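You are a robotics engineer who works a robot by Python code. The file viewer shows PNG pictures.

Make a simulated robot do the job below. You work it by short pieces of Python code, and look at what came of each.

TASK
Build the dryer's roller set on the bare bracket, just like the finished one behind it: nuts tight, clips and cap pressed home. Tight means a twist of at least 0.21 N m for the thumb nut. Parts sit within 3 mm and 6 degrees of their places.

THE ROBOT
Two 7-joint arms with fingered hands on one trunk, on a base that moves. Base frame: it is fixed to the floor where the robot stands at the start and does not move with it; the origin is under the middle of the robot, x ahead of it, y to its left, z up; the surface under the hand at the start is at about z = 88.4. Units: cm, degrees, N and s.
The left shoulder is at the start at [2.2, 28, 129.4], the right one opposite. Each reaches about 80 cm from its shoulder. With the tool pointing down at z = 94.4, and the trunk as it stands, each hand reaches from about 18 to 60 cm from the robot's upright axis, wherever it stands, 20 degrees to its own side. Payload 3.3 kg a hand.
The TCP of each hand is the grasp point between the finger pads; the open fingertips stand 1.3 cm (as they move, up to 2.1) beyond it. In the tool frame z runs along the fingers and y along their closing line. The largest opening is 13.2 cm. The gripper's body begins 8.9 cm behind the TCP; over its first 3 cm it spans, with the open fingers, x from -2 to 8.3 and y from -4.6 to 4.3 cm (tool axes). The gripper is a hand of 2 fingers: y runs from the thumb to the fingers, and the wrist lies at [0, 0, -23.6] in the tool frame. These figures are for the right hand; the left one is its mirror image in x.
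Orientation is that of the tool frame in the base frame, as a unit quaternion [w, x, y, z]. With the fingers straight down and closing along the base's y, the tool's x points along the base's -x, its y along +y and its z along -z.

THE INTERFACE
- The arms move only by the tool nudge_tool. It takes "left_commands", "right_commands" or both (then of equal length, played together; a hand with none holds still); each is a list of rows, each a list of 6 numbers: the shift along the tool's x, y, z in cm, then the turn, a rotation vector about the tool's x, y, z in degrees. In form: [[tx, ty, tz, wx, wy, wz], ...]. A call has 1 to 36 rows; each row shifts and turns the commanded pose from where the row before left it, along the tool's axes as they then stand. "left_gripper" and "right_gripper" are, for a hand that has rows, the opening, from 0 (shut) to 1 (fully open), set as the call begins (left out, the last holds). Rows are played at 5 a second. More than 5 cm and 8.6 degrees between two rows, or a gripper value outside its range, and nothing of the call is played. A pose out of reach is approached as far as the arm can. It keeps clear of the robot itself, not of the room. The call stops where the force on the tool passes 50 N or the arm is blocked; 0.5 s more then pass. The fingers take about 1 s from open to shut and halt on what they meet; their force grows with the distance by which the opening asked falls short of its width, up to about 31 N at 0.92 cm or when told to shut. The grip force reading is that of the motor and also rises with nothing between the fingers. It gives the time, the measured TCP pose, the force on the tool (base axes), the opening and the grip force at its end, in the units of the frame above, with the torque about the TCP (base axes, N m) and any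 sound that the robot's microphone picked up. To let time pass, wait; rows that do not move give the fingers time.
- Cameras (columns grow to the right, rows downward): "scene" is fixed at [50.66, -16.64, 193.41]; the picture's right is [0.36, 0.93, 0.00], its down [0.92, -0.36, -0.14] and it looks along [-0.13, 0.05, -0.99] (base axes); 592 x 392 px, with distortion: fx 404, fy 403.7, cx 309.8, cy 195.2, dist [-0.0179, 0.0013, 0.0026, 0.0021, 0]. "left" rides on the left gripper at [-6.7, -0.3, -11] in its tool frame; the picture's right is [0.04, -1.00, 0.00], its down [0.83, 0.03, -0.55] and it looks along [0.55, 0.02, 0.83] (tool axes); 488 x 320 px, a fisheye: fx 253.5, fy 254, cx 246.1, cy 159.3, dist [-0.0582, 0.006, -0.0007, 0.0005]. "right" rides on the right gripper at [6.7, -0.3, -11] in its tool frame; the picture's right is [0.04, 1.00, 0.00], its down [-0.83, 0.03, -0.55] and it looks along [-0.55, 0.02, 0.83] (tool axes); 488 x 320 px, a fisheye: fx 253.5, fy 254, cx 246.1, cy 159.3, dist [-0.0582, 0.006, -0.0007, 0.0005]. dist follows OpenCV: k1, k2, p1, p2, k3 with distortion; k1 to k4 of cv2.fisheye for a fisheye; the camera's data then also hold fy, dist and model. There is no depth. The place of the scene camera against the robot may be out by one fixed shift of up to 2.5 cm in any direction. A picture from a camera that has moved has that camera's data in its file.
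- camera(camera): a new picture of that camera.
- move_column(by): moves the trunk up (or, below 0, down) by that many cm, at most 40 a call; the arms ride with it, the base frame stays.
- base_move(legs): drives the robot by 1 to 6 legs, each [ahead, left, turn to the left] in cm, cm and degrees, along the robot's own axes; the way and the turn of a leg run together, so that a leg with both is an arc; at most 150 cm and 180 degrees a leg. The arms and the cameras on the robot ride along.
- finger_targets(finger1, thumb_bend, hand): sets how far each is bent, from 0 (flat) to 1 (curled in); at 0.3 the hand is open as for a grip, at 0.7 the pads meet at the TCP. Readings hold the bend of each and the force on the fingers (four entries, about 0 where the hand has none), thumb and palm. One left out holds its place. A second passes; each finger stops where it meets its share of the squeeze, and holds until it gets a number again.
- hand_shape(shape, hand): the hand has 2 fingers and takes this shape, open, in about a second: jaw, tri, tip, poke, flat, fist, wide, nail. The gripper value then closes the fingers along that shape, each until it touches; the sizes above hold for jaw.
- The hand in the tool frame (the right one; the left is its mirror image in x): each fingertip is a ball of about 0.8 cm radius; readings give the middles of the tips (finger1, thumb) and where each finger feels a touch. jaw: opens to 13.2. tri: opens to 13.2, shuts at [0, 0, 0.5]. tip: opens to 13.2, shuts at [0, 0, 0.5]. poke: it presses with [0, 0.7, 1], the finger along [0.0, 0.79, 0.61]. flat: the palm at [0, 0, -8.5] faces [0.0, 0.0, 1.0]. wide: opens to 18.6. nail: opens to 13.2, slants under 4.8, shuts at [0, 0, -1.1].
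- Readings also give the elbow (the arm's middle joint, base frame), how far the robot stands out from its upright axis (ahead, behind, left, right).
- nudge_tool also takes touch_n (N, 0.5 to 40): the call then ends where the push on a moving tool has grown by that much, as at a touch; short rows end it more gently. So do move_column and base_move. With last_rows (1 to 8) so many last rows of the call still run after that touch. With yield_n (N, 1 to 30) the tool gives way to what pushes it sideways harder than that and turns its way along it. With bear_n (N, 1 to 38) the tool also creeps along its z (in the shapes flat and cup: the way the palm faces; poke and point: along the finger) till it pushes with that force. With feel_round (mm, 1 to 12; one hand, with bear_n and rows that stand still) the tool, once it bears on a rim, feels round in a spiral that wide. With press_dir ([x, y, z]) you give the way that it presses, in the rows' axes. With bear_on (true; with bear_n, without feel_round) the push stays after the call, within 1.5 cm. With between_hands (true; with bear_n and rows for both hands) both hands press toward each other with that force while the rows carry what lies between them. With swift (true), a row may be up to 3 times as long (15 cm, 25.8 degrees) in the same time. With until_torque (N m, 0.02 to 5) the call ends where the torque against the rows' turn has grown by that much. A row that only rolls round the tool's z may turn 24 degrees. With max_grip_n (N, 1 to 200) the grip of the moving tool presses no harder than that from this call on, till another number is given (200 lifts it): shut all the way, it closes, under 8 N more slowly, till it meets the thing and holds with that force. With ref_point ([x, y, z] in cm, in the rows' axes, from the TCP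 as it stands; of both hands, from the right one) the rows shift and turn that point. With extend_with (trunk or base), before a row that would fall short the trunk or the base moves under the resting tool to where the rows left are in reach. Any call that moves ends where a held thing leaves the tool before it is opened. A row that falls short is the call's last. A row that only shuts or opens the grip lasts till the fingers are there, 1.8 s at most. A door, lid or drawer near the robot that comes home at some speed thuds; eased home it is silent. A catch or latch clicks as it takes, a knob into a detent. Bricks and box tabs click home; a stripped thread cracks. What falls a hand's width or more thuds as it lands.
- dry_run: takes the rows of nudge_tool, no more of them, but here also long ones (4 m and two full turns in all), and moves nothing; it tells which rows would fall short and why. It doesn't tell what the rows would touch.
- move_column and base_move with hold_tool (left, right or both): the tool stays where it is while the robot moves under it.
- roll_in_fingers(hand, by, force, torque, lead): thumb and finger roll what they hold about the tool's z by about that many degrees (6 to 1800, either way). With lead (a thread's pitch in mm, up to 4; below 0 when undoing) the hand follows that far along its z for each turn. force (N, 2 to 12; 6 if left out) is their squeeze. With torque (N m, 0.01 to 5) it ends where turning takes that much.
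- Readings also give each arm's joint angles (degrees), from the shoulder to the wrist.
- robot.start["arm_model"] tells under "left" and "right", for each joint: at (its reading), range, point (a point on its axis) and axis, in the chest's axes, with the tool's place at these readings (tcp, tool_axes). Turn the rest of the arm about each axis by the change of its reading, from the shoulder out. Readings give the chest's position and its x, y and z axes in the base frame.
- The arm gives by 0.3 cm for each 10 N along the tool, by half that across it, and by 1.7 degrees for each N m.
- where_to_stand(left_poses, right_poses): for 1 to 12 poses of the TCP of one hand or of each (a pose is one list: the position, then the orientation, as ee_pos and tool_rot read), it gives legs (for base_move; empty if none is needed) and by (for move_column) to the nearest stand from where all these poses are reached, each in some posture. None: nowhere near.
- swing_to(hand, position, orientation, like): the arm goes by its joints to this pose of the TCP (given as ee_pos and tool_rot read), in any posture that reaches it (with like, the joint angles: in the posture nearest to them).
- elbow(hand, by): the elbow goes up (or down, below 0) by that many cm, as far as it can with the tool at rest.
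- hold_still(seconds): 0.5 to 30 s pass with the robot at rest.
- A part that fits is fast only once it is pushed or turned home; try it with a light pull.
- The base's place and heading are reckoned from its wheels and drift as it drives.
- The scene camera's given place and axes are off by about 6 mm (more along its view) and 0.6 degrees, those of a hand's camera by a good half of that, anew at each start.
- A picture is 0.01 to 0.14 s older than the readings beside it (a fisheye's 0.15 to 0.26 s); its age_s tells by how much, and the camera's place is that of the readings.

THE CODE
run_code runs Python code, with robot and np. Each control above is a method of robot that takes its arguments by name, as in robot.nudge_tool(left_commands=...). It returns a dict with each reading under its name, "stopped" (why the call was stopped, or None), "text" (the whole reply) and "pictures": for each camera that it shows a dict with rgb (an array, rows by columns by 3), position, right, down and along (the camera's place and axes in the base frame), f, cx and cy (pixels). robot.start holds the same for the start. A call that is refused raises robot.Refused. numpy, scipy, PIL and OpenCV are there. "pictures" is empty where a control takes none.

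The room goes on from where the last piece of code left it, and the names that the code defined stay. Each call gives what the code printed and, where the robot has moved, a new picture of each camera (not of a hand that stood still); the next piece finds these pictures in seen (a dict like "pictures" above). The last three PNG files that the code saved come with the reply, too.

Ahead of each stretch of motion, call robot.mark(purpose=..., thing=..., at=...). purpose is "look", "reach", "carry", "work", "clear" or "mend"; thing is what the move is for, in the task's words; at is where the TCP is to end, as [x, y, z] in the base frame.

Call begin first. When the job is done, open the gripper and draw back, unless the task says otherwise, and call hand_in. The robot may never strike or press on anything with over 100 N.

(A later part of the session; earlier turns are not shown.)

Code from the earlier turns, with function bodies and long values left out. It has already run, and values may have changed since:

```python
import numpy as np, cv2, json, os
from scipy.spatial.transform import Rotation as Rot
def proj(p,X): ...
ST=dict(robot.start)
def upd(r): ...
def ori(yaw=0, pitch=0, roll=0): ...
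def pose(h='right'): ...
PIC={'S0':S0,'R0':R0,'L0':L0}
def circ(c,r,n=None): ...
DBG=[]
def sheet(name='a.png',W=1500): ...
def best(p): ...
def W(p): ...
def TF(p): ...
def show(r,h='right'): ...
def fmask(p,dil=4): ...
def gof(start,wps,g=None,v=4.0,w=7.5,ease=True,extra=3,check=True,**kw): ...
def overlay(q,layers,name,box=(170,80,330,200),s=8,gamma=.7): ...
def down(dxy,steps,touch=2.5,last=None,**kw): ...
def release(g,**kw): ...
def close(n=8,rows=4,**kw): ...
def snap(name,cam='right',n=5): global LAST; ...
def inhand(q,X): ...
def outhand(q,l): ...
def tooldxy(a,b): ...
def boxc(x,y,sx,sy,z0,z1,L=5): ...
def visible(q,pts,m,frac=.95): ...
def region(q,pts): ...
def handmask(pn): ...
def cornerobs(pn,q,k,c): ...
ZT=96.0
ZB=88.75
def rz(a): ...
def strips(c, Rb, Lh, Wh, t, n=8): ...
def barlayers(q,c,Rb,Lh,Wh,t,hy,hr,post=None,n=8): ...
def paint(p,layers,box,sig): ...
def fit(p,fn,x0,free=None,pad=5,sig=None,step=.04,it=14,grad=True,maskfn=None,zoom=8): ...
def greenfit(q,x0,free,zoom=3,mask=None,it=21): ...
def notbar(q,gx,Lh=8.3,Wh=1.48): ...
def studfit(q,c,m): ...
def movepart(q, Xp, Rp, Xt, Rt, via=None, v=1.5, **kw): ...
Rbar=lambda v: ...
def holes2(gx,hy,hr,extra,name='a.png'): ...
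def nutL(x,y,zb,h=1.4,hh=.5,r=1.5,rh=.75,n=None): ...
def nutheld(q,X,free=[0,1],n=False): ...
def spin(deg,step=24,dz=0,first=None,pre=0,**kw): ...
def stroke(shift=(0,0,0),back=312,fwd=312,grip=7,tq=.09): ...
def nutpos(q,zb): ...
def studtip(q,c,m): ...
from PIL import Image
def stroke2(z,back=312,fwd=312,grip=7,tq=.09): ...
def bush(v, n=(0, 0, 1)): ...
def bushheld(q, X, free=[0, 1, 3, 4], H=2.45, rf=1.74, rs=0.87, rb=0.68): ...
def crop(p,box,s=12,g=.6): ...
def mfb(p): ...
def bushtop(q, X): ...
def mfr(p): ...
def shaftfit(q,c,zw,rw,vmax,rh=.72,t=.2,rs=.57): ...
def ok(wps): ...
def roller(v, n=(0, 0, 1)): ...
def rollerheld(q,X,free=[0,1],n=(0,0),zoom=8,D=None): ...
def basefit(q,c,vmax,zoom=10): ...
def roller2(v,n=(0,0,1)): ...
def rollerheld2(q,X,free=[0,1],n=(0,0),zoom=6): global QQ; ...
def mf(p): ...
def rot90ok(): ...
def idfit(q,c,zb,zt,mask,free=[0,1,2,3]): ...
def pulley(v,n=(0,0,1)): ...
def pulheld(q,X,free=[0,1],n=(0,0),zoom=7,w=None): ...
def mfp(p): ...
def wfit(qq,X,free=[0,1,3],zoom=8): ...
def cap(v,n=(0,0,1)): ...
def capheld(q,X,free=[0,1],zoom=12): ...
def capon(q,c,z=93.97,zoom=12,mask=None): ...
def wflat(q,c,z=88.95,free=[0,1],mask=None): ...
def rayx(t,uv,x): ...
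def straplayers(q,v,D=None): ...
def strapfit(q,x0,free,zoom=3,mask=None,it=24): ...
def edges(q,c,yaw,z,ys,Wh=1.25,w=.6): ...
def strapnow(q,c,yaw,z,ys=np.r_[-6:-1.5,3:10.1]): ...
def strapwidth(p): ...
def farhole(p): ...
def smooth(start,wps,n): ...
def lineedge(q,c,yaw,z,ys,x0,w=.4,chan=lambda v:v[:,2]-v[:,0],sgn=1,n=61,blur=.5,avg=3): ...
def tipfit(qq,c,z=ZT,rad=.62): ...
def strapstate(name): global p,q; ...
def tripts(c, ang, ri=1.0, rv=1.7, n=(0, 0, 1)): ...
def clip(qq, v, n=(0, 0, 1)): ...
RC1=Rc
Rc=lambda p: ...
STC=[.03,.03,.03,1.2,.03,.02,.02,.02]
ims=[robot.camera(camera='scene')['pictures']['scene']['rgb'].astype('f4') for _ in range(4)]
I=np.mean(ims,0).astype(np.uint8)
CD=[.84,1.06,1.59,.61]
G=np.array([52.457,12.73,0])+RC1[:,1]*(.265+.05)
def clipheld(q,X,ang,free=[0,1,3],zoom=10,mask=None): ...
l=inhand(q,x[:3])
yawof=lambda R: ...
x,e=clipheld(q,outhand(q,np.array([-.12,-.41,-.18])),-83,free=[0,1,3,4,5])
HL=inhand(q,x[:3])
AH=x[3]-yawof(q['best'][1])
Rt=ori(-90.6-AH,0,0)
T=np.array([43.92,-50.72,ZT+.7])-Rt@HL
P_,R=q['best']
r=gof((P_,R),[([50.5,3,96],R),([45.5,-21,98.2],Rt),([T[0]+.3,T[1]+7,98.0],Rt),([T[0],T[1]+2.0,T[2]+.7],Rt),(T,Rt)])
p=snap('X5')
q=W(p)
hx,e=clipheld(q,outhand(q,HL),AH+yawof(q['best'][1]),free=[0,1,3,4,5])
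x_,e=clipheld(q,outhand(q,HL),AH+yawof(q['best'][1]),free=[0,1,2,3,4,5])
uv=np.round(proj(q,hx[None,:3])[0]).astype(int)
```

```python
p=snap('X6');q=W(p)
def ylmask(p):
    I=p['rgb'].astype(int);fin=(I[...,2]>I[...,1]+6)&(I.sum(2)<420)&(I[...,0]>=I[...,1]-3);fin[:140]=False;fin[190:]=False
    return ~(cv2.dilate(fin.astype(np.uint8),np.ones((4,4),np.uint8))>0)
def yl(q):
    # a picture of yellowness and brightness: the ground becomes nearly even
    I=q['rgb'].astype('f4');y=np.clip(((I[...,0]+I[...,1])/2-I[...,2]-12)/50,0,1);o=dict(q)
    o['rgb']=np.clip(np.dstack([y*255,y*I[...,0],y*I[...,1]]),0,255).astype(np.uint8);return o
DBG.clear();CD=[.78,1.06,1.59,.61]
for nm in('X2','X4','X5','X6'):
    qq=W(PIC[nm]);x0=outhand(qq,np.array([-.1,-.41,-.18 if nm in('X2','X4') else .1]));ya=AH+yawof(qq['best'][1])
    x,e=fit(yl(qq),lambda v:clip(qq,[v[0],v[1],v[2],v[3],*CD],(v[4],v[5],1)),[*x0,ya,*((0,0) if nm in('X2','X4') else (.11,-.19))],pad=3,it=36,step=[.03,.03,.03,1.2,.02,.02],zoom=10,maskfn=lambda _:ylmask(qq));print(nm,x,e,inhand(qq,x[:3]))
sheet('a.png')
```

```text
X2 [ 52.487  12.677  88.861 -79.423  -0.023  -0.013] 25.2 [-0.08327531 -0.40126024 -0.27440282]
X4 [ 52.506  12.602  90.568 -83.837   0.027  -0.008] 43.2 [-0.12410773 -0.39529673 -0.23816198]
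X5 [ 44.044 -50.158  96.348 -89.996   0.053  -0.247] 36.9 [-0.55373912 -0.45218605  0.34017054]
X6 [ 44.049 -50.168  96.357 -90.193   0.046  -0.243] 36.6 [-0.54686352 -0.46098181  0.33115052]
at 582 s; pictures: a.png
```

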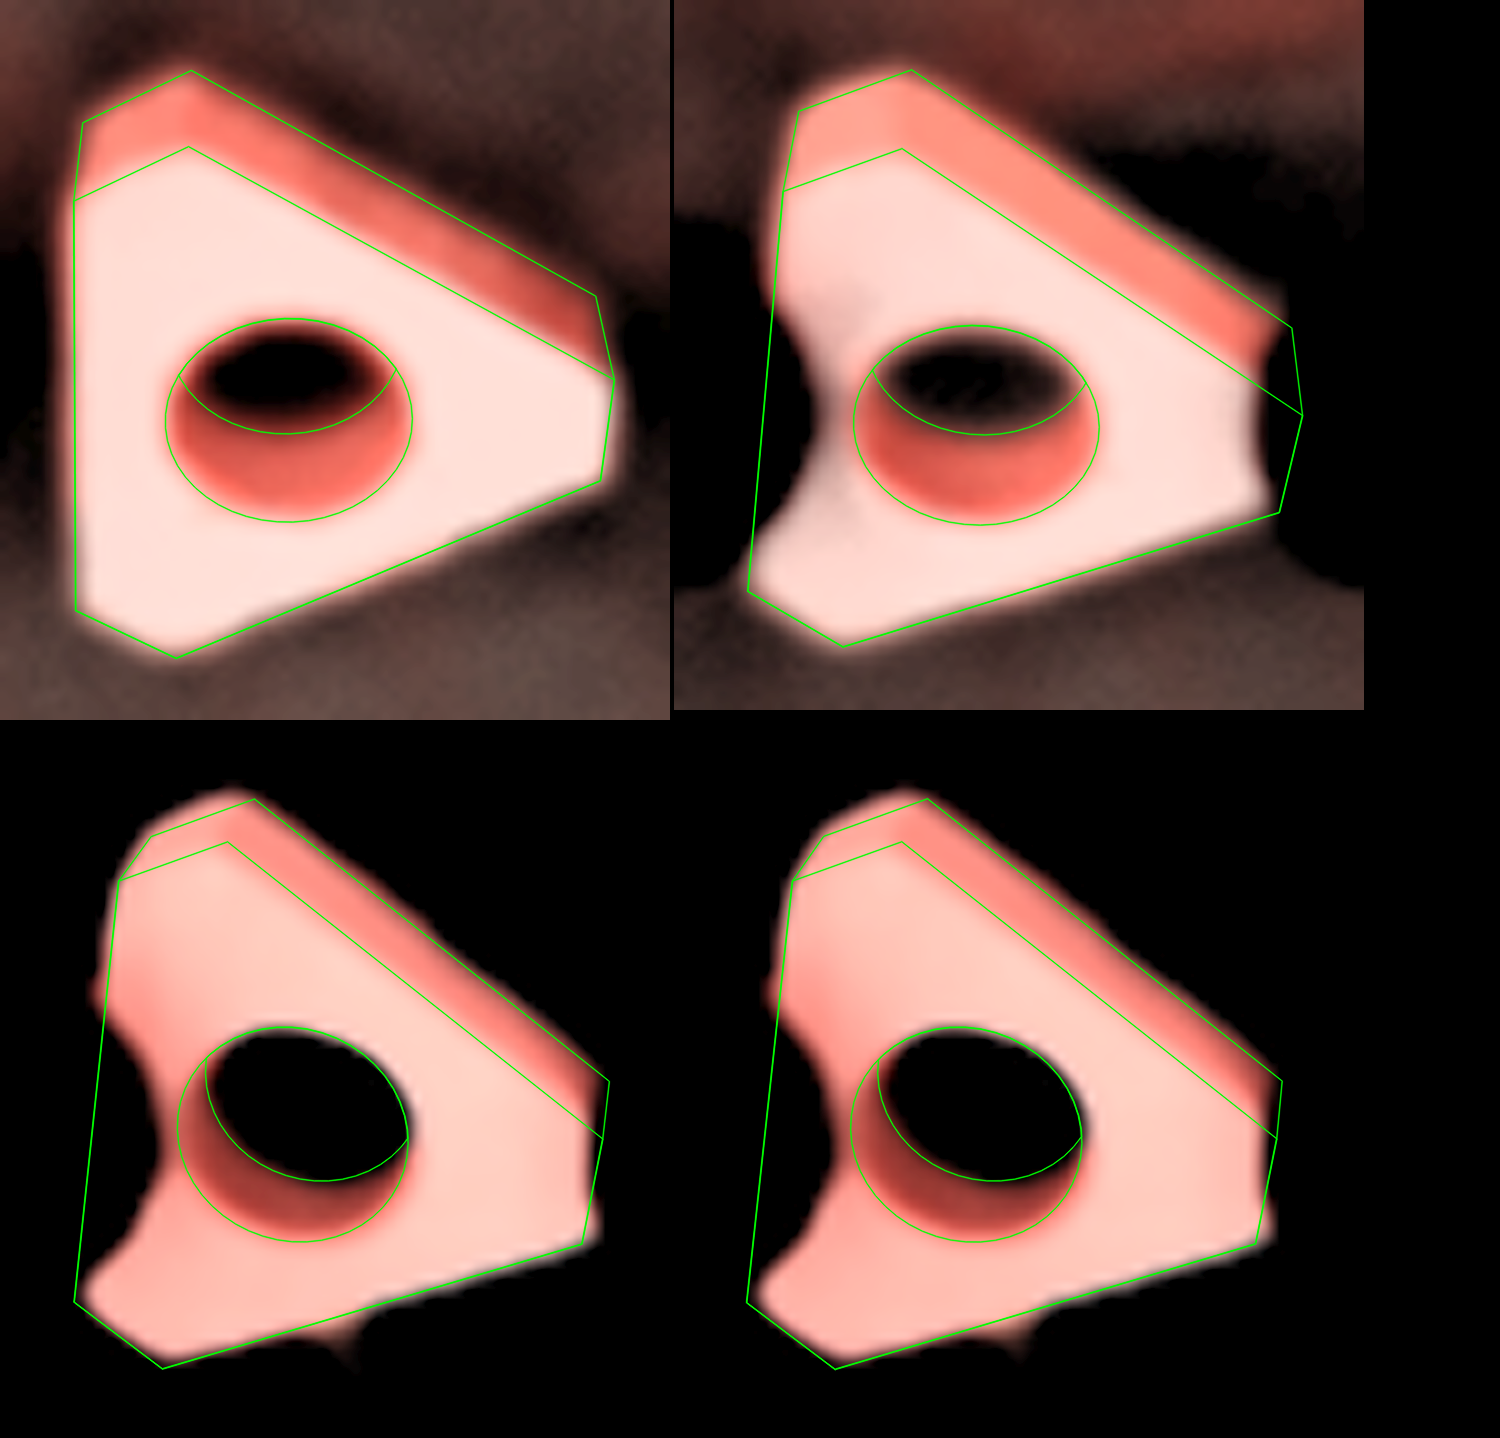

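```python
def strapholefit(q,c,mask):
    return fit(q,lambda v:[circ((v[0],v[1],94.68),.66)],list(c),pad=3,it=18,step=.03,zoom=12,maskfn=lambda p:mask)
Xp=np.array([44.0,-50.21,96.40]);n=np.array([.07,-.225,1]);n/=np.linalg.norm(n)
ax=np.cross(n,[0,0,1]);Dr=Rot.from_rotvec(ax/np.linalg.norm(ax)*np.arccos(n[2])).as_matrix()
mk=~(cv2.dilate((yl(q)['rgb'][...,0]>40).astype(np.uint8),np.ones((4,4),np.uint8))>0)
DBG.clear();xs,e=strapholefit(q,(43.72,-50.5),mk);print(xs,e)
HL=inhand(q,Xp)
P_,R=q['best'];R1=Dr@R;Xt=np.array([xs[0],xs[1],96.45])
Rm=Rot.from_rotvec(.5*Rot.from_matrix(Dr).as_rotvec()).as_matrix()@R
r=gof((P_,R),[((Xp+Xt)/2+[0,0,.05]-Rm@HL,Rm),(Xt-R1@HL,R1)],v=.4,w=3.5,extra=2)
p=snap('X7');q=W(p);print(q['best'][0],outhand(q,HL))
def clipfree(q,X,ang,n=(0,0),free=None):
    return fit(yl(q),lambda v:clip(q,[v[0],v[1],v[2],v[3],*CD],(v[4],v[5],1)),[*X,ang,*n],free=free,pad=3,it=30,step=[.03,.03,.03,1.2,.02,.02],zoom=8,maskfn=lambda _:ylmask(q))
hx,e=clipfree(q,outhand(q,HL),-90);print(hx,e,inhand(q,hx[:3]))
uv=np.round(proj(q,hx[None,:3])[0]).astype(int)
DBG.append(overlay(q,[circ((*hx[:2],ZT),.38),circ((*hx[:2],ZT-.28),.57),circ((*hx[:2],94.7),.66),circ((*hx[:2],94.3),1.635),circ((*hx[:2],93.95),2.19)],None,box=(uv[0]-55,uv[1]-56,uv[0]+55,uv[1]+45),s=11))
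sheet('a.png')
```

```text
[ 43.713 -50.466] 13.4
t 583.1 stop: None | pos [ 42.97 -50.56  96.89] z [ 0.07  -0.226 -0.972] yaw 65.3 F [0.28, -0.3, 0.12] w 1.99 gf 8.4 tips [[-0.02, 1.62, -1.15], [0.08, -2.01, -1.12]] touch [[-0.41, 1.18, -0.42], [-0.48, -1.61, -0.32]] q [71.0, 99.7, -106.8, 84.2, -51.9, -6.8, -58.6]
[ 42.94395065 -50.59911553  96.86217189] [ 43.56664003 -50.41189815  96.56675694]
[ 43.548 -50.436  96.502 -89.259   0.003   0.04 ] 40.2 [-0.46975814 -0.41758728  0.35518199]
at 583 s; pictures: scene, right, a.png
```

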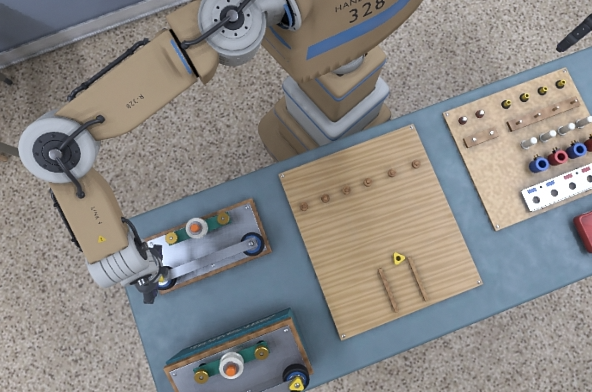

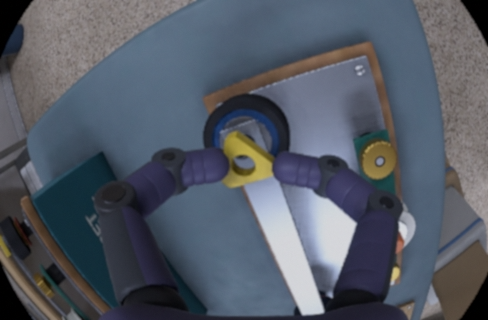

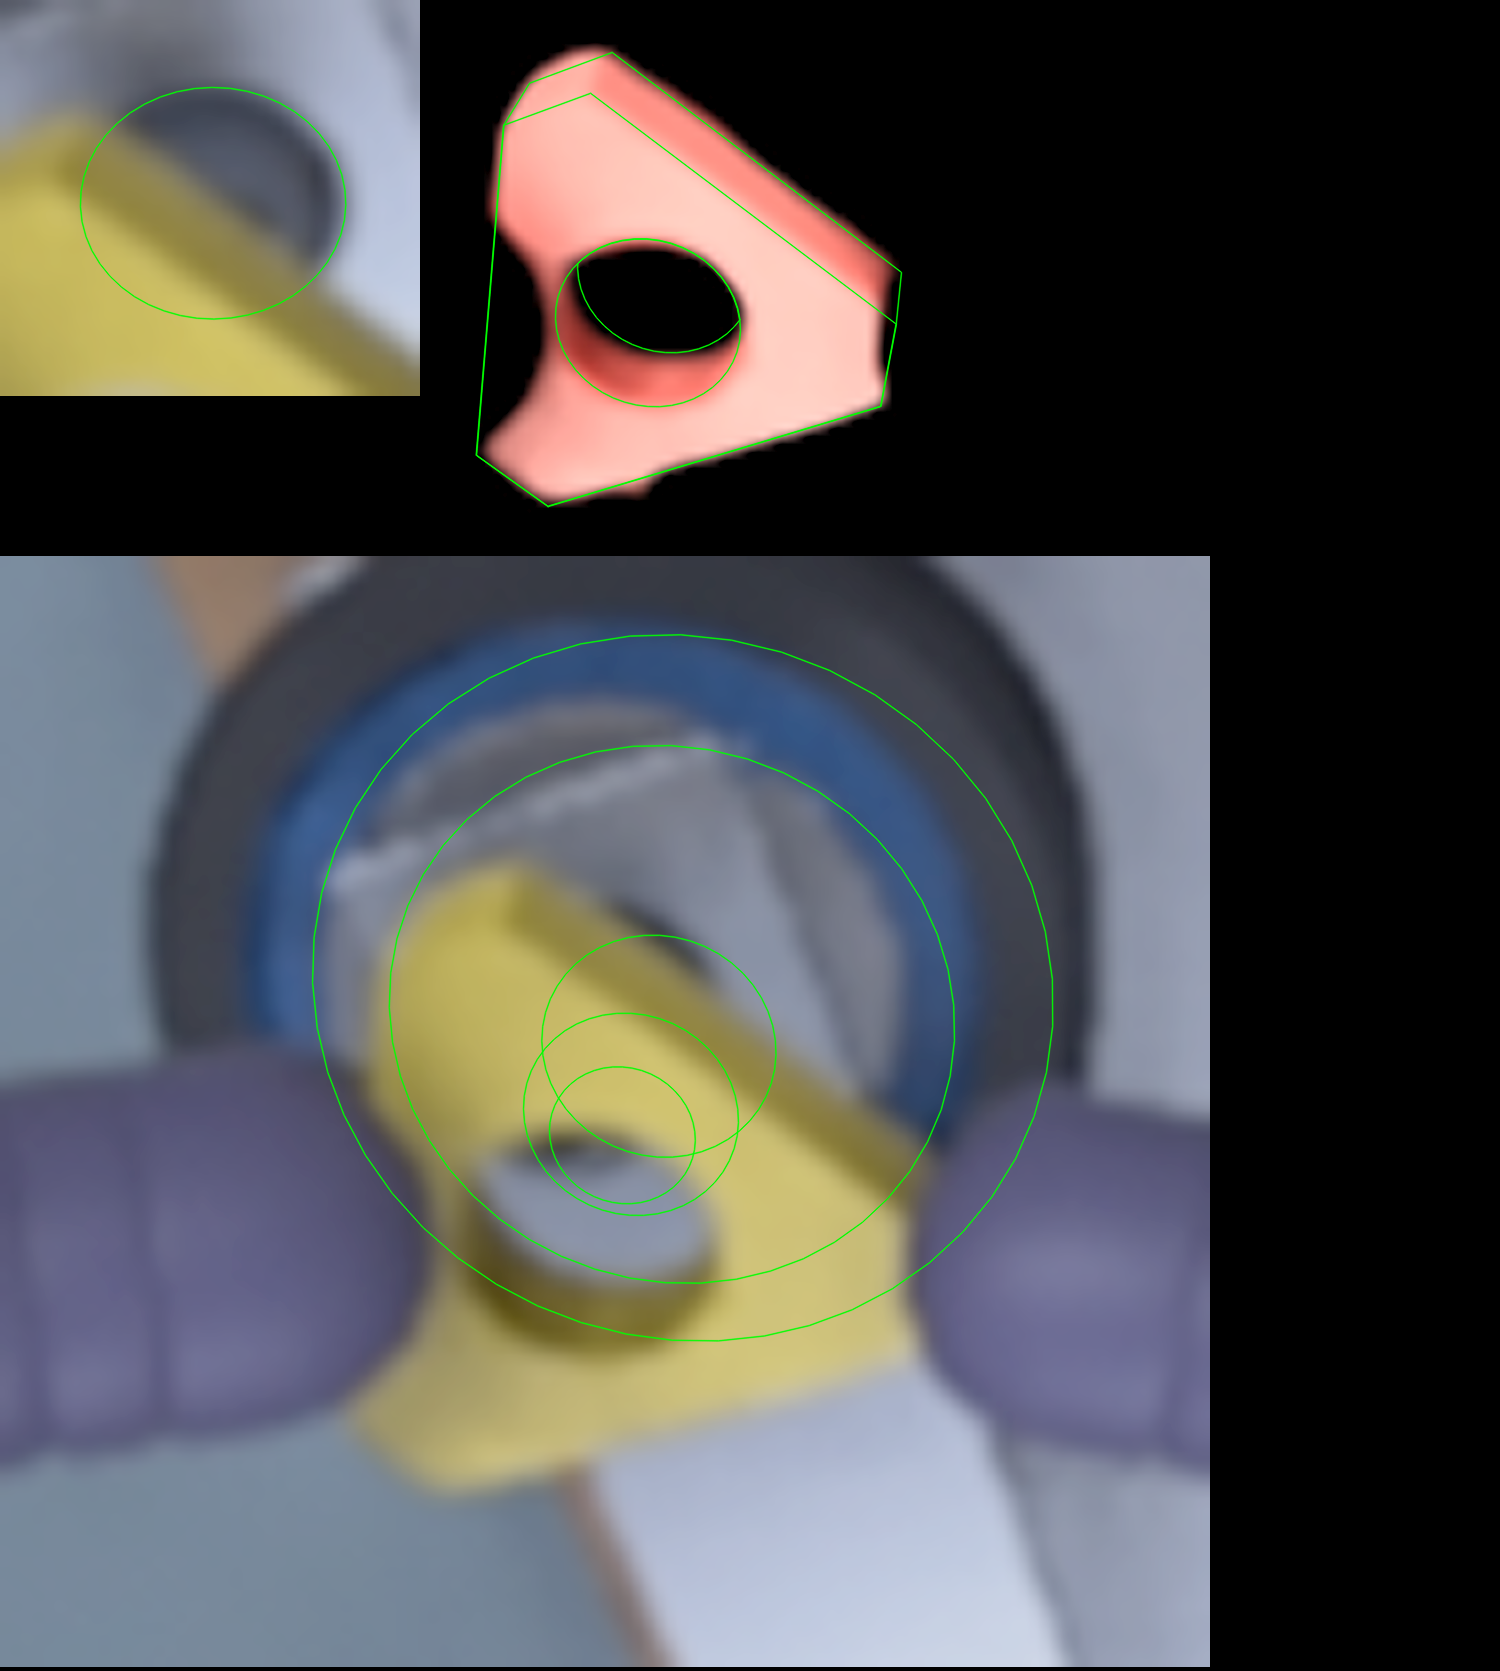

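```python
print(hx, CD, STC)
print(pose())
```

```text
[ 43.548 -50.436  96.502 -89.259   0.003   0.04 ] [0.78, 1.06, 1.59, 0.61] [0.03, 0.03, 0.03, 1.2, 0.03, 0.02, 0.02, 0.02]
(array([ 42.97, -50.56,  96.89]), array([[-0.43666445, -0.89691472,  0.06977214],
       [-0.88266449,  0.41215326, -0.22590503],
       [ 0.17386073, -0.16023008, -0.97164745]]))
at 583 s; pictures: none, as the robot has not moved
```

```python
p=snap('X8');q=W(p)
HL=inhand(q,hx[:3]);print(HL,q['best'][0])
c=np.array([43.72,-50.8])
L=clip(q,[*hx[:4],*CD],(hx[4],hx[5],1))
uv=proj(q,np.array([hx[:3]]))[0];print(uv)
box=(int(uv[0])-60,int(uv[1])-55,int(uv[0])+60,int(uv[1])+45)
a=overlay(q,[circ((c[0],c[1],94.3),1.635),circ((c[0],c[1],96),.38),circ((c[0],c[1],95.72),.57)],None,box,s=6)
b=crop(q,box,6)
Image.fromarray(np.hstack([a,b])).save('a.png')
Image.fromarray(cv2.resize(p['rgb'],None,fx=2,fy=2)).save('b.png')
```

```text
[-0.46975814 -0.41758728  0.35518199] [ 42.94395065 -50.59911553  96.86217189]
[244.63460765 158.68689069]
at 583 s; pictures: a.png, b.png
```

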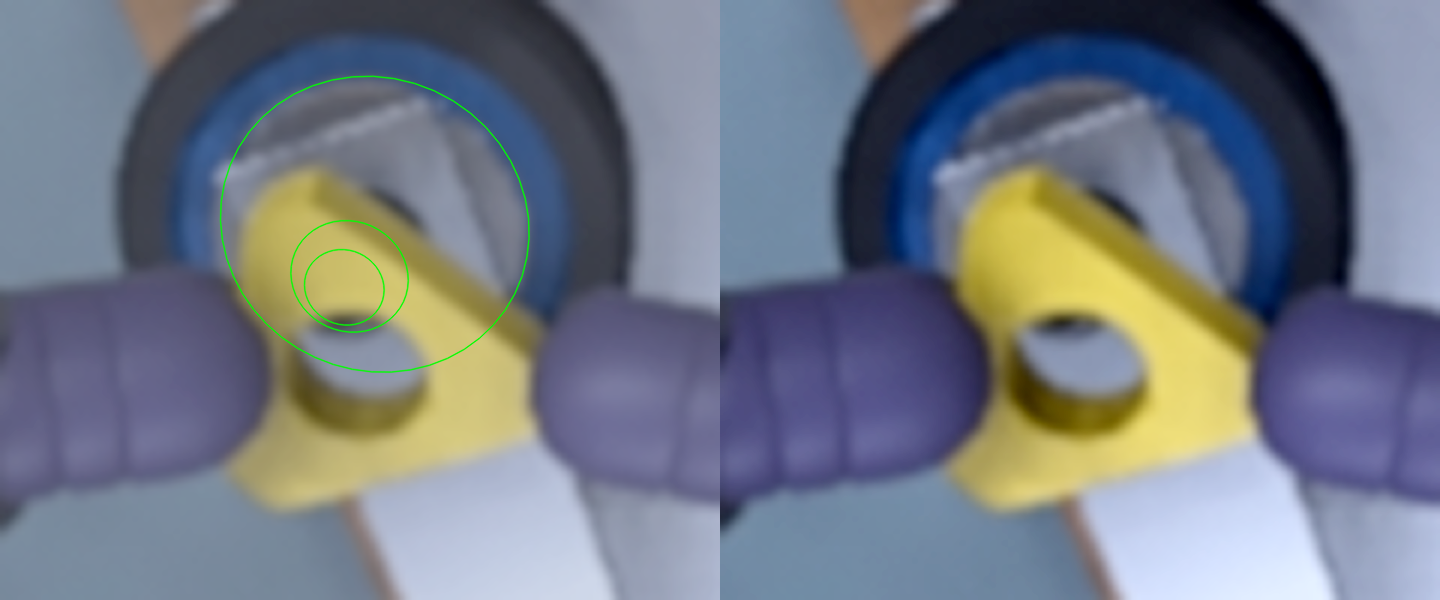

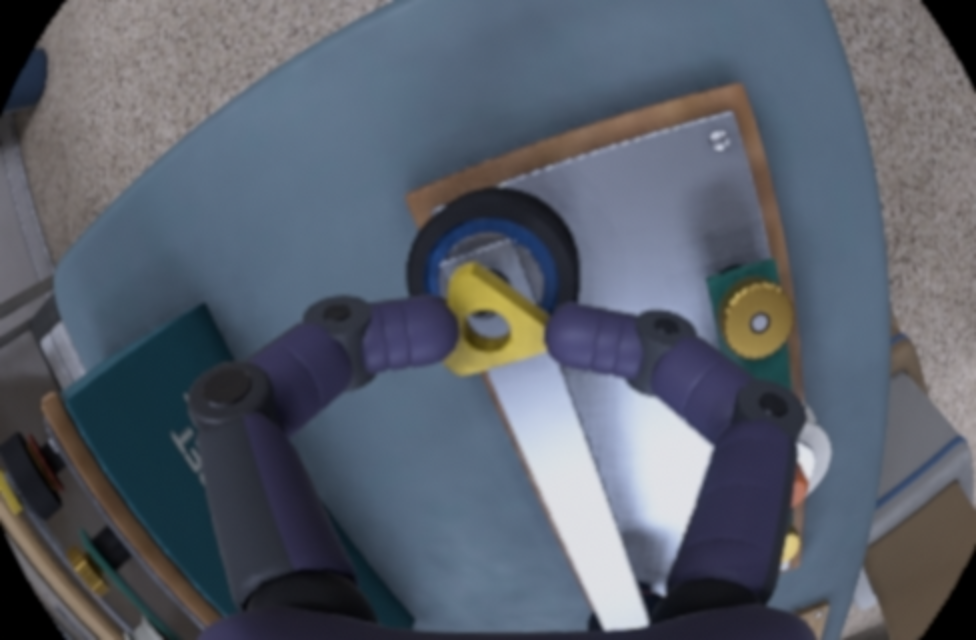

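```python
robot.mark(purpose='carry',thing='clip',at=[43.12,-50.97,95.2])
P_,R=pose()
d=R.T@np.array([.17,-.37,-.12])
r=upd(robot.nudge_tool(right_commands=[[*map(float,d),0,0,0],[0]*6,[0]*6]));show(r)
p=snap('X9');q=W(p)
X=outhand(q,HL)
hx,e=clipfree(q,X,hx[3],hx[4:6]);print(hx,e,inhand(q,hx[:3]),q['best'][0])
uv=proj(q,np.array([hx[:3]]))[0]
box=(int(uv[0])-60,int(uv[1])-55,int(uv[0])+60,int(uv[1])+45)
c=hx[:2]
a=overlay(q,[circ((c[0],c[1],94.3),1.635),circ((c[0],c[1],96),.38),circ((c[0],c[1],95.72),.57)],None,box,s=6)
b=crop(q,box,6)
Image.fromarray(np.hstack([a,b])).save('b.png');sheet('a.png')
```

```text
t 584.0 stop: None | pos [ 43.21 -51.    96.67] z [ 0.069 -0.222 -0.973] yaw 65.3 F [0.02, -0.15, -0.24] w 1.99 gf 8.1 tips [[-0.02, 1.62, -1.15], [0.08, -2.01, -1.12]] touch [[-0.39, 1.25, -0.41], [-0.38, -1.63, -0.34]] q [70.7, 99.1, -107.0, 82.6, -51.4, -5.9, -59.3]
[ 43.81  -50.772  96.281 -88.919   0.016   0.034] 41.9 [-0.50784051 -0.39691709  0.40694772] [ 43.20471295 -50.96750283  96.70106885]
at 584 s; pictures: scene, right, b.png, a.png
```

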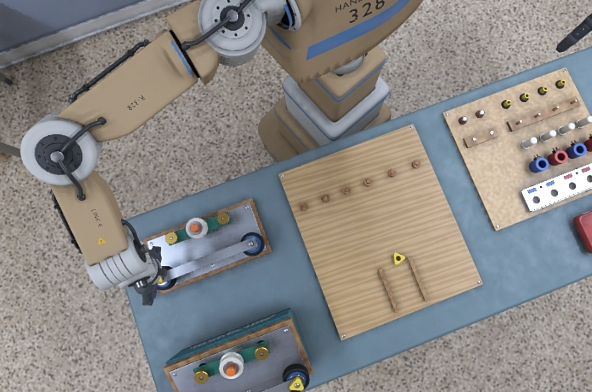

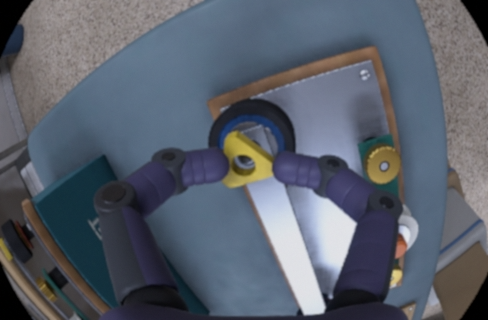

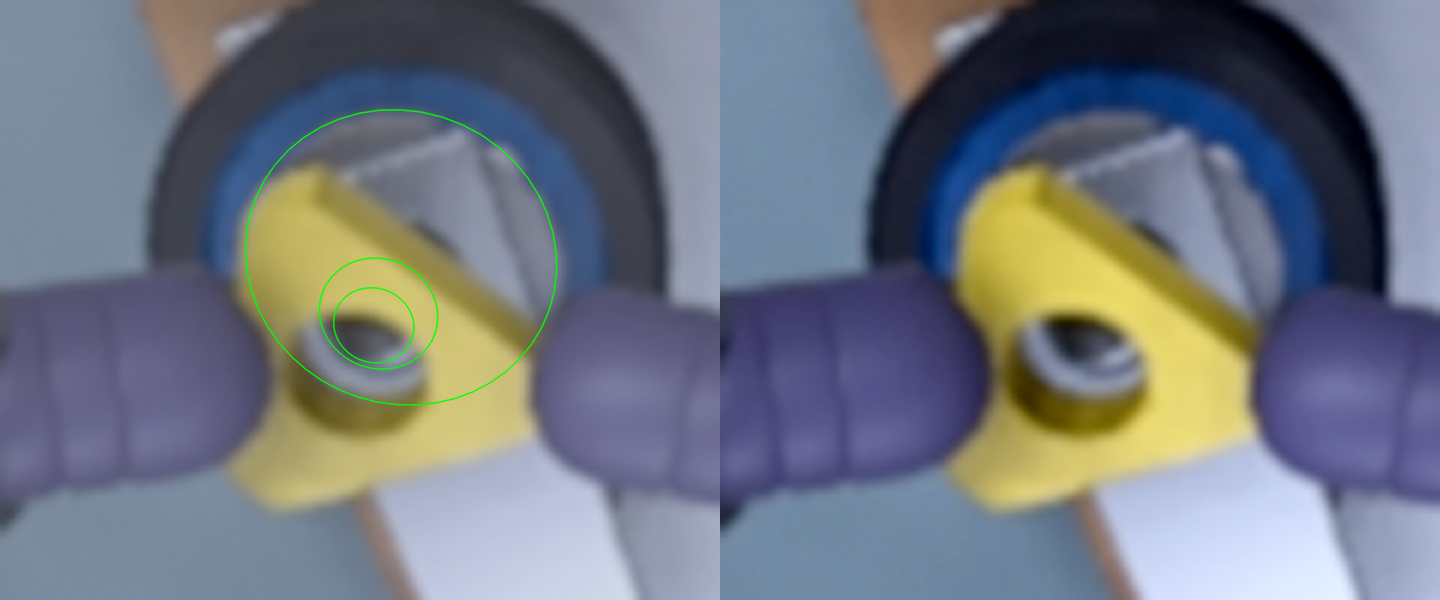

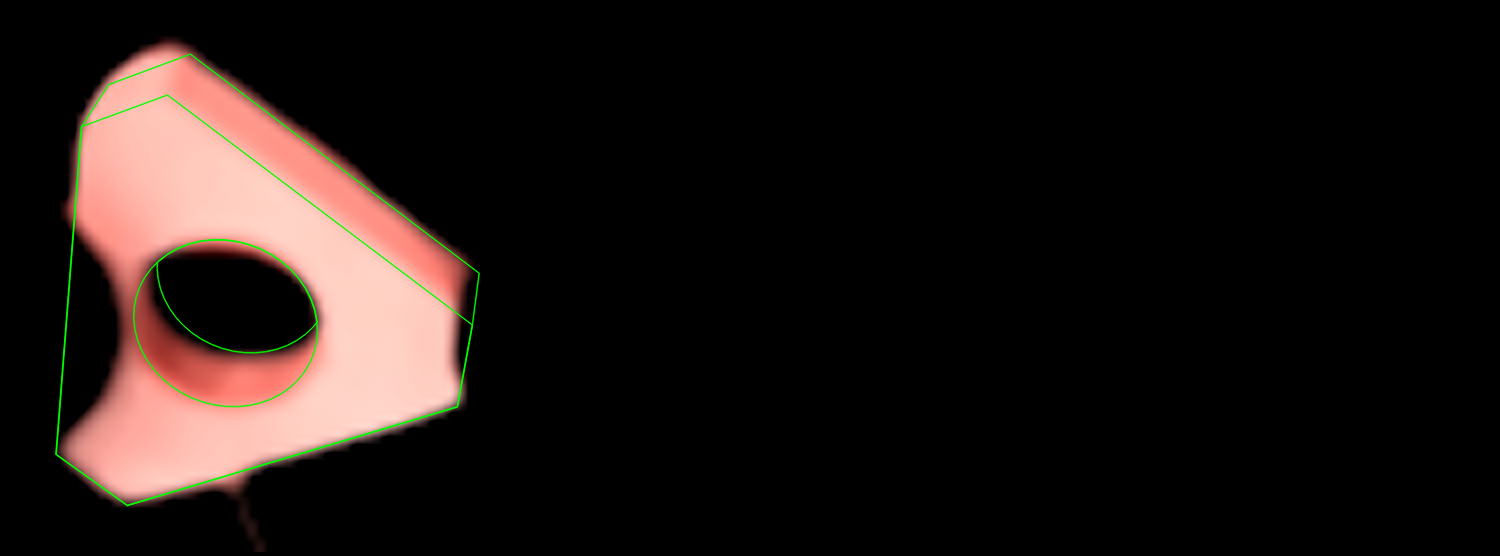

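```python
robot.mark(purpose='carry',thing='clip',at=[43.2,-50.98,95.2])
r=down((0,0),[.15]*5+[.18]*4+[.12]*3,touch=3)
p=snap('X10');q=W(p)
hx2,e=clipfree(q,outhand(q,HL),hx[3],hx[4:6]);print(hx2,e,inhand(q,hx2[:3]),q['best'][0])
uv=proj(q,np.array([hx2[:3]]))[0]
box=(int(uv[0])-60,int(uv[1])-55,int(uv[0])+60,int(uv[1])+45)
c=hx2[:2]
a=overlay(q,[circ((c[0],c[1],94.3),1.635),circ((c[0],c[1],96),.38),circ((c[0],c[1],95.72),.57)],None,box,s=6)
b=crop(q,box,6)
Image.fromarray(np.hstack([a,b])).save('b.png');sheet('a.png')
```

```text
t 586.3 stop: stopped in row 9 (right hand): the force on the tool changed by as much as was asked; the commanded pose now lies on the row's line, as far along as the tool got | pos [ 43.31 -51.04  95.58] z [ 0.07  -0.223 -0.972] yaw 65.2 F [5.2, -3.6, 0.6] w 1.12 gf 7.6 tips [[0.0, 0.78, -1.43], [-0.03, -1.82, -1.12]] touch [None, [-0.46, -1.26, -0.25]] q [69.5, 97.8, -108.7, 81.6, -48.5, -5.4, -58.4]
   > stopped in row 9 (right hand): the force on the tool changed by as much as was asked; the commanded pose now lies on the row's line, as far along as the tool got
[ 44.046 -50.614  94.926 -92.656  -0.272   0.086] 48.4 [-0.79436379 -0.36187173  0.60632519] [ 43.33152457 -51.03088008  95.5933313 ]
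at 586 s; pictures: scene, right, b.png, a.png
```

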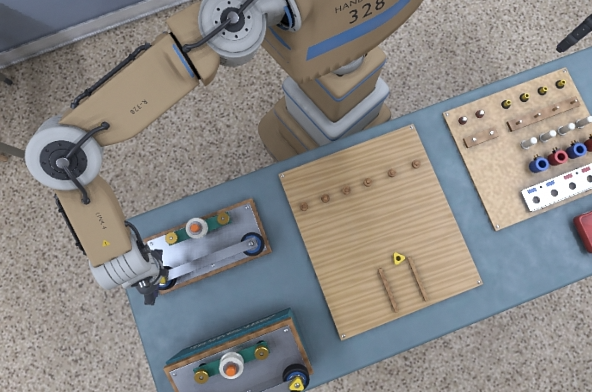

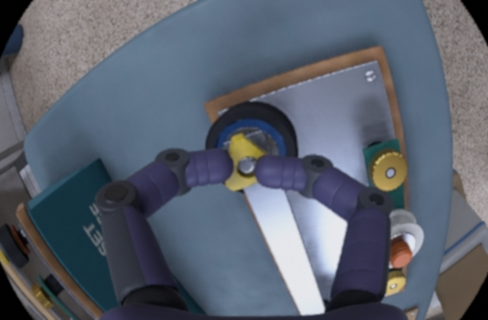

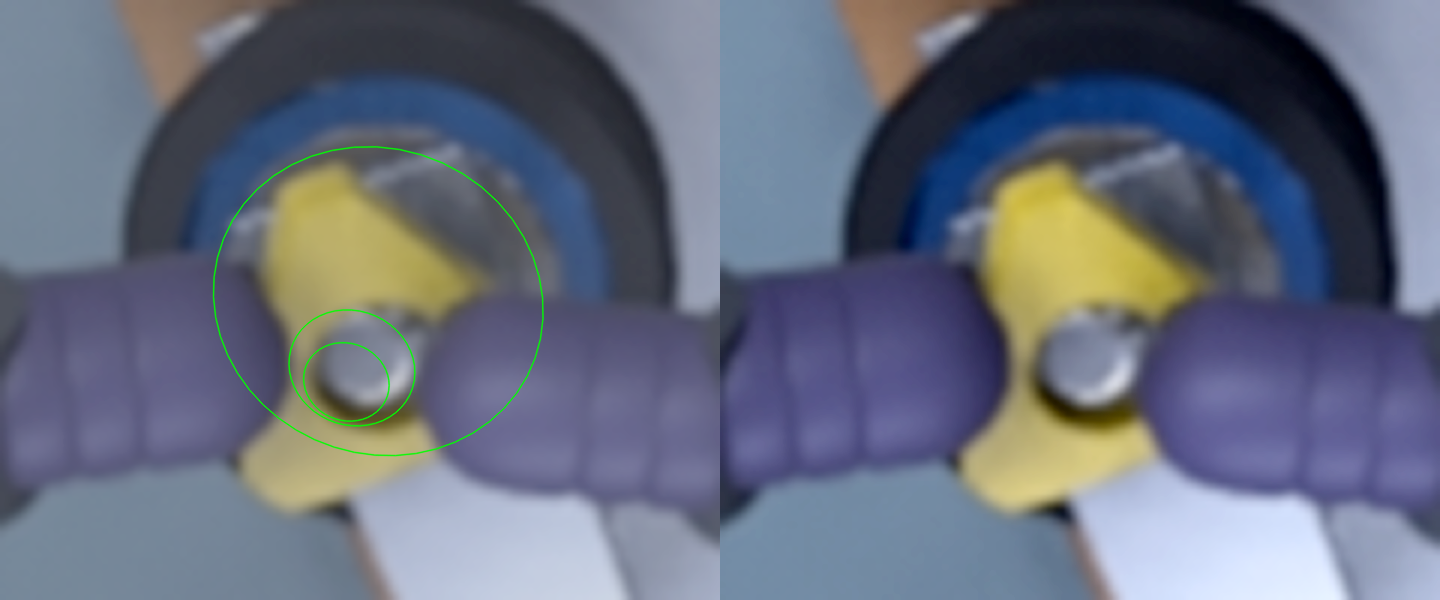

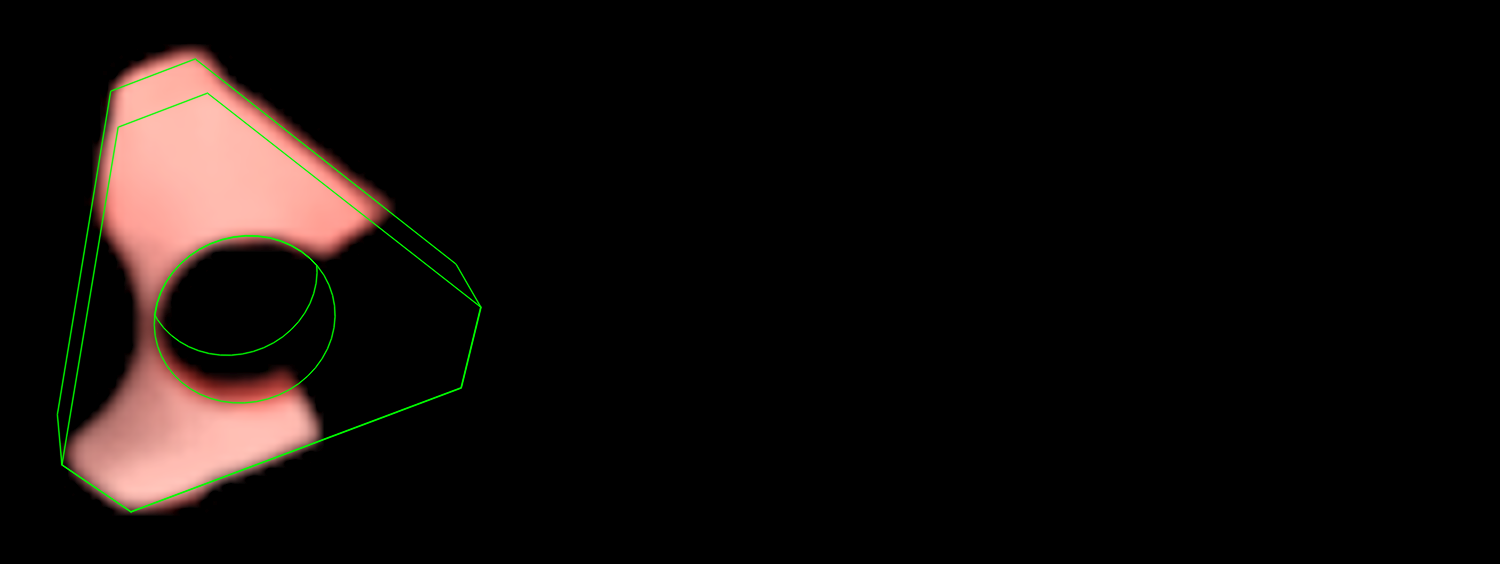

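```python
P_,R=q['best']
c=np.array([43.85,-50.80])
robot.mark(purpose='clear',thing='clip',at=[float(c[0]),float(c[1]),97.2])
release(3.3/13.2)
p=snap('X11');q=W(p)
uv=proj(q,np.array([[*c,95.5]]))[0]
box=(int(uv[0])-60,int(uv[1])-55,int(uv[0])+60,int(uv[1])+45)
hx2,e=clipfree(q,[*c,95.1],-90,(0,0));print(hx2,e,q['best'][0])
a=overlay(q,[circ((c[0],c[1],94.3),1.635),circ((c[0],c[1],96),.38),circ((c[0],c[1],95.72),.57)],None,box,s=6)
b=crop(q,box,6)
Image.fromarray(np.hstack([a,b])).save('b.png');sheet('a.png')
for y in (65,45,30):
    print(y,ok([(np.r_[c,97.2],ori(y)),(np.r_[c,95.0],ori(y))]))
```

```text
t 588.1 stop: None | pos [ 43.37 -51.05  95.79] z [ 0.069 -0.222 -0.973] yaw 65.3 F [1.92, -0.99, 0.59] w 3.29 gf 0.1 tips [[0.06, 2.43, -1.12], [-0.04, -2.49, -1.1]] touch None q [69.5, 97.6, -108.7, 81.2, -48.7, -5.1, -58.6]
[ 44.09  -50.601  95.005 -91.849  -0.278   0.04 ] 40.6 [ 43.36052948 -51.08853602  95.77098367]
65 every row is in reach
45 every row is in reach
30 every row is in reach
at 588 s; pictures: scene, right, b.png, a.png
```

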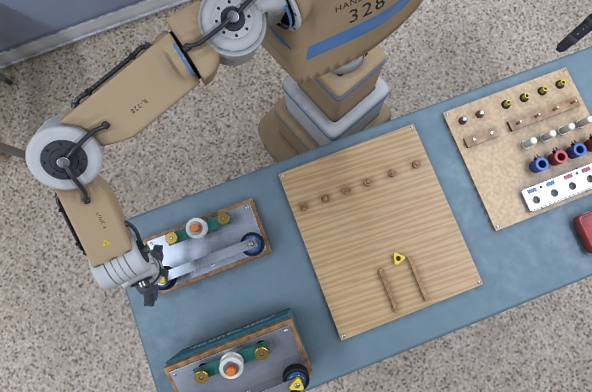

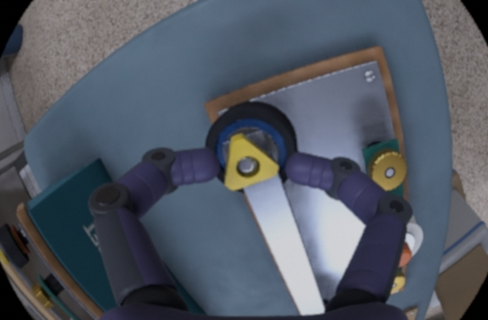

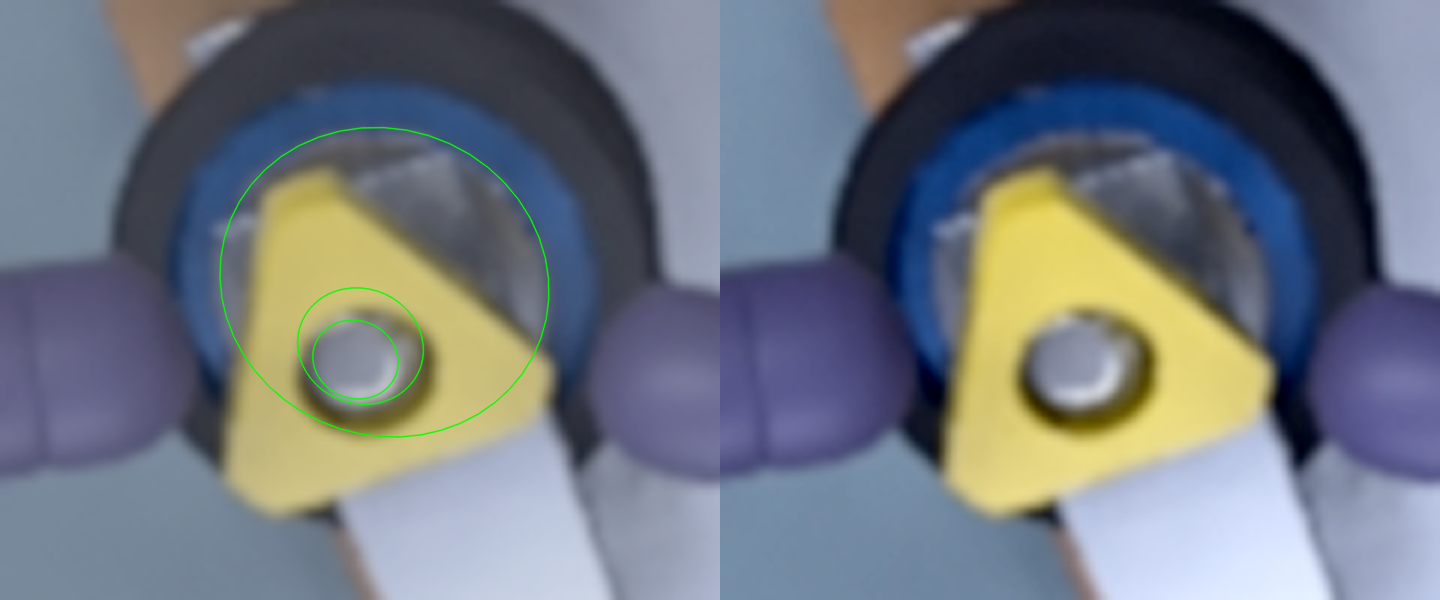

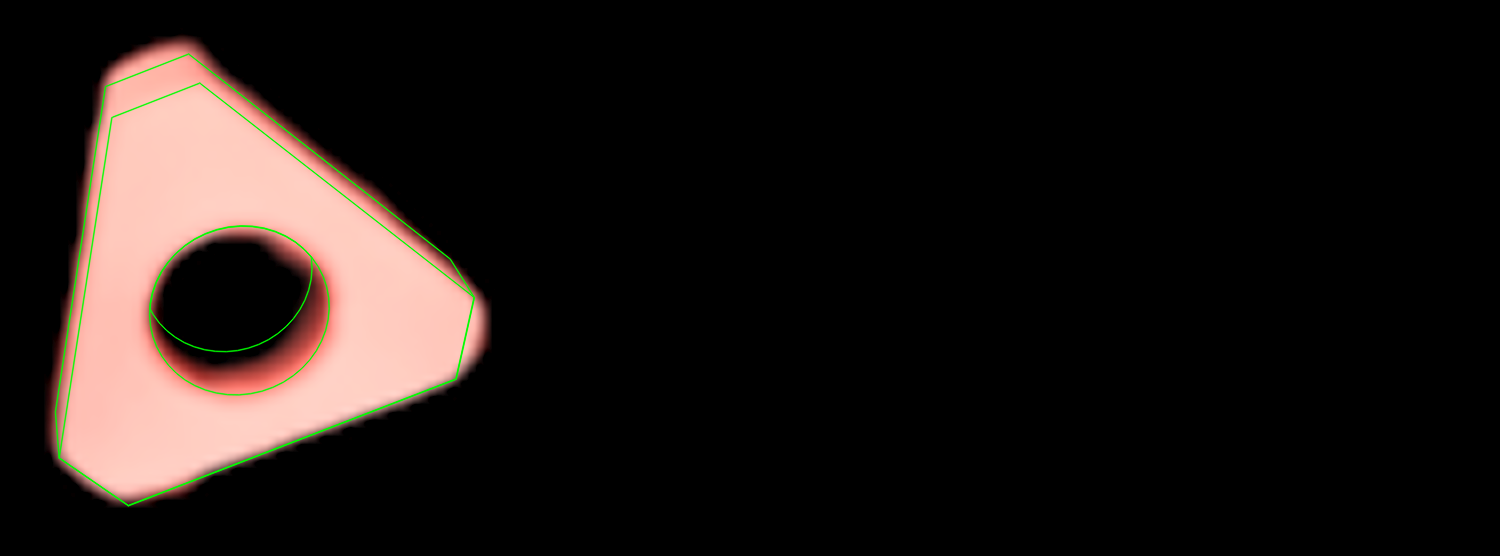

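```python
robot.mark(purpose='reach',thing='clip',at=[43.85,-50.8,97.0])
P_,R=q['best']
r=gof((P_,R),[(P_+[0.1,0.05,.7],R),(np.r_[c,97.1],ori(72))],v=2.0,w=5,extra=3)
p=snap('X12');q=W(p)
hx2,e=clipfree(q,[*c,95.1],-90,(-.2,0));print(hx2,e,q['best'][0])
tp,e=tipfit(q,c);print('tip',tp,e)
uv=proj(q,np.array([[*c,95.5]]))[0]
box=(int(uv[0])-60,int(uv[1])-55,int(uv[0])+60,int(uv[1])+45)
a=overlay(q,[circ((c[0],c[1],94.3),1.635),circ((c[0],c[1],96),.38),circ((c[0],c[1],95.72),.57)],None,box,s=6)
b=crop(q,box,6)
Image.fromarray(np.hstack([a,b])).save('b.png');sheet('a.png')
```

```text
t 589.8 stop: None | pos [ 43.66 -50.72  96.99] z [ 0.     0.003 -1.   ] yaw 71.9 F [-0.18, 0.11, 0.1] w 3.29 gf 0.0 tips [[0.06, 2.43, -1.12], [-0.04, -2.49, -1.1]] touch None q [68.6, 92.1, -104.6, 60.9, -57.7, 17.4, -78.2]
[ 44.016 -50.436  94.702 -93.407  -0.229   0.09 ] 42.1 [ 43.64971323 -50.7058816   96.92126653]
tip [ 43.83  -50.792] 24.7
at 590 s; pictures: scene, right, b.png, a.png
```

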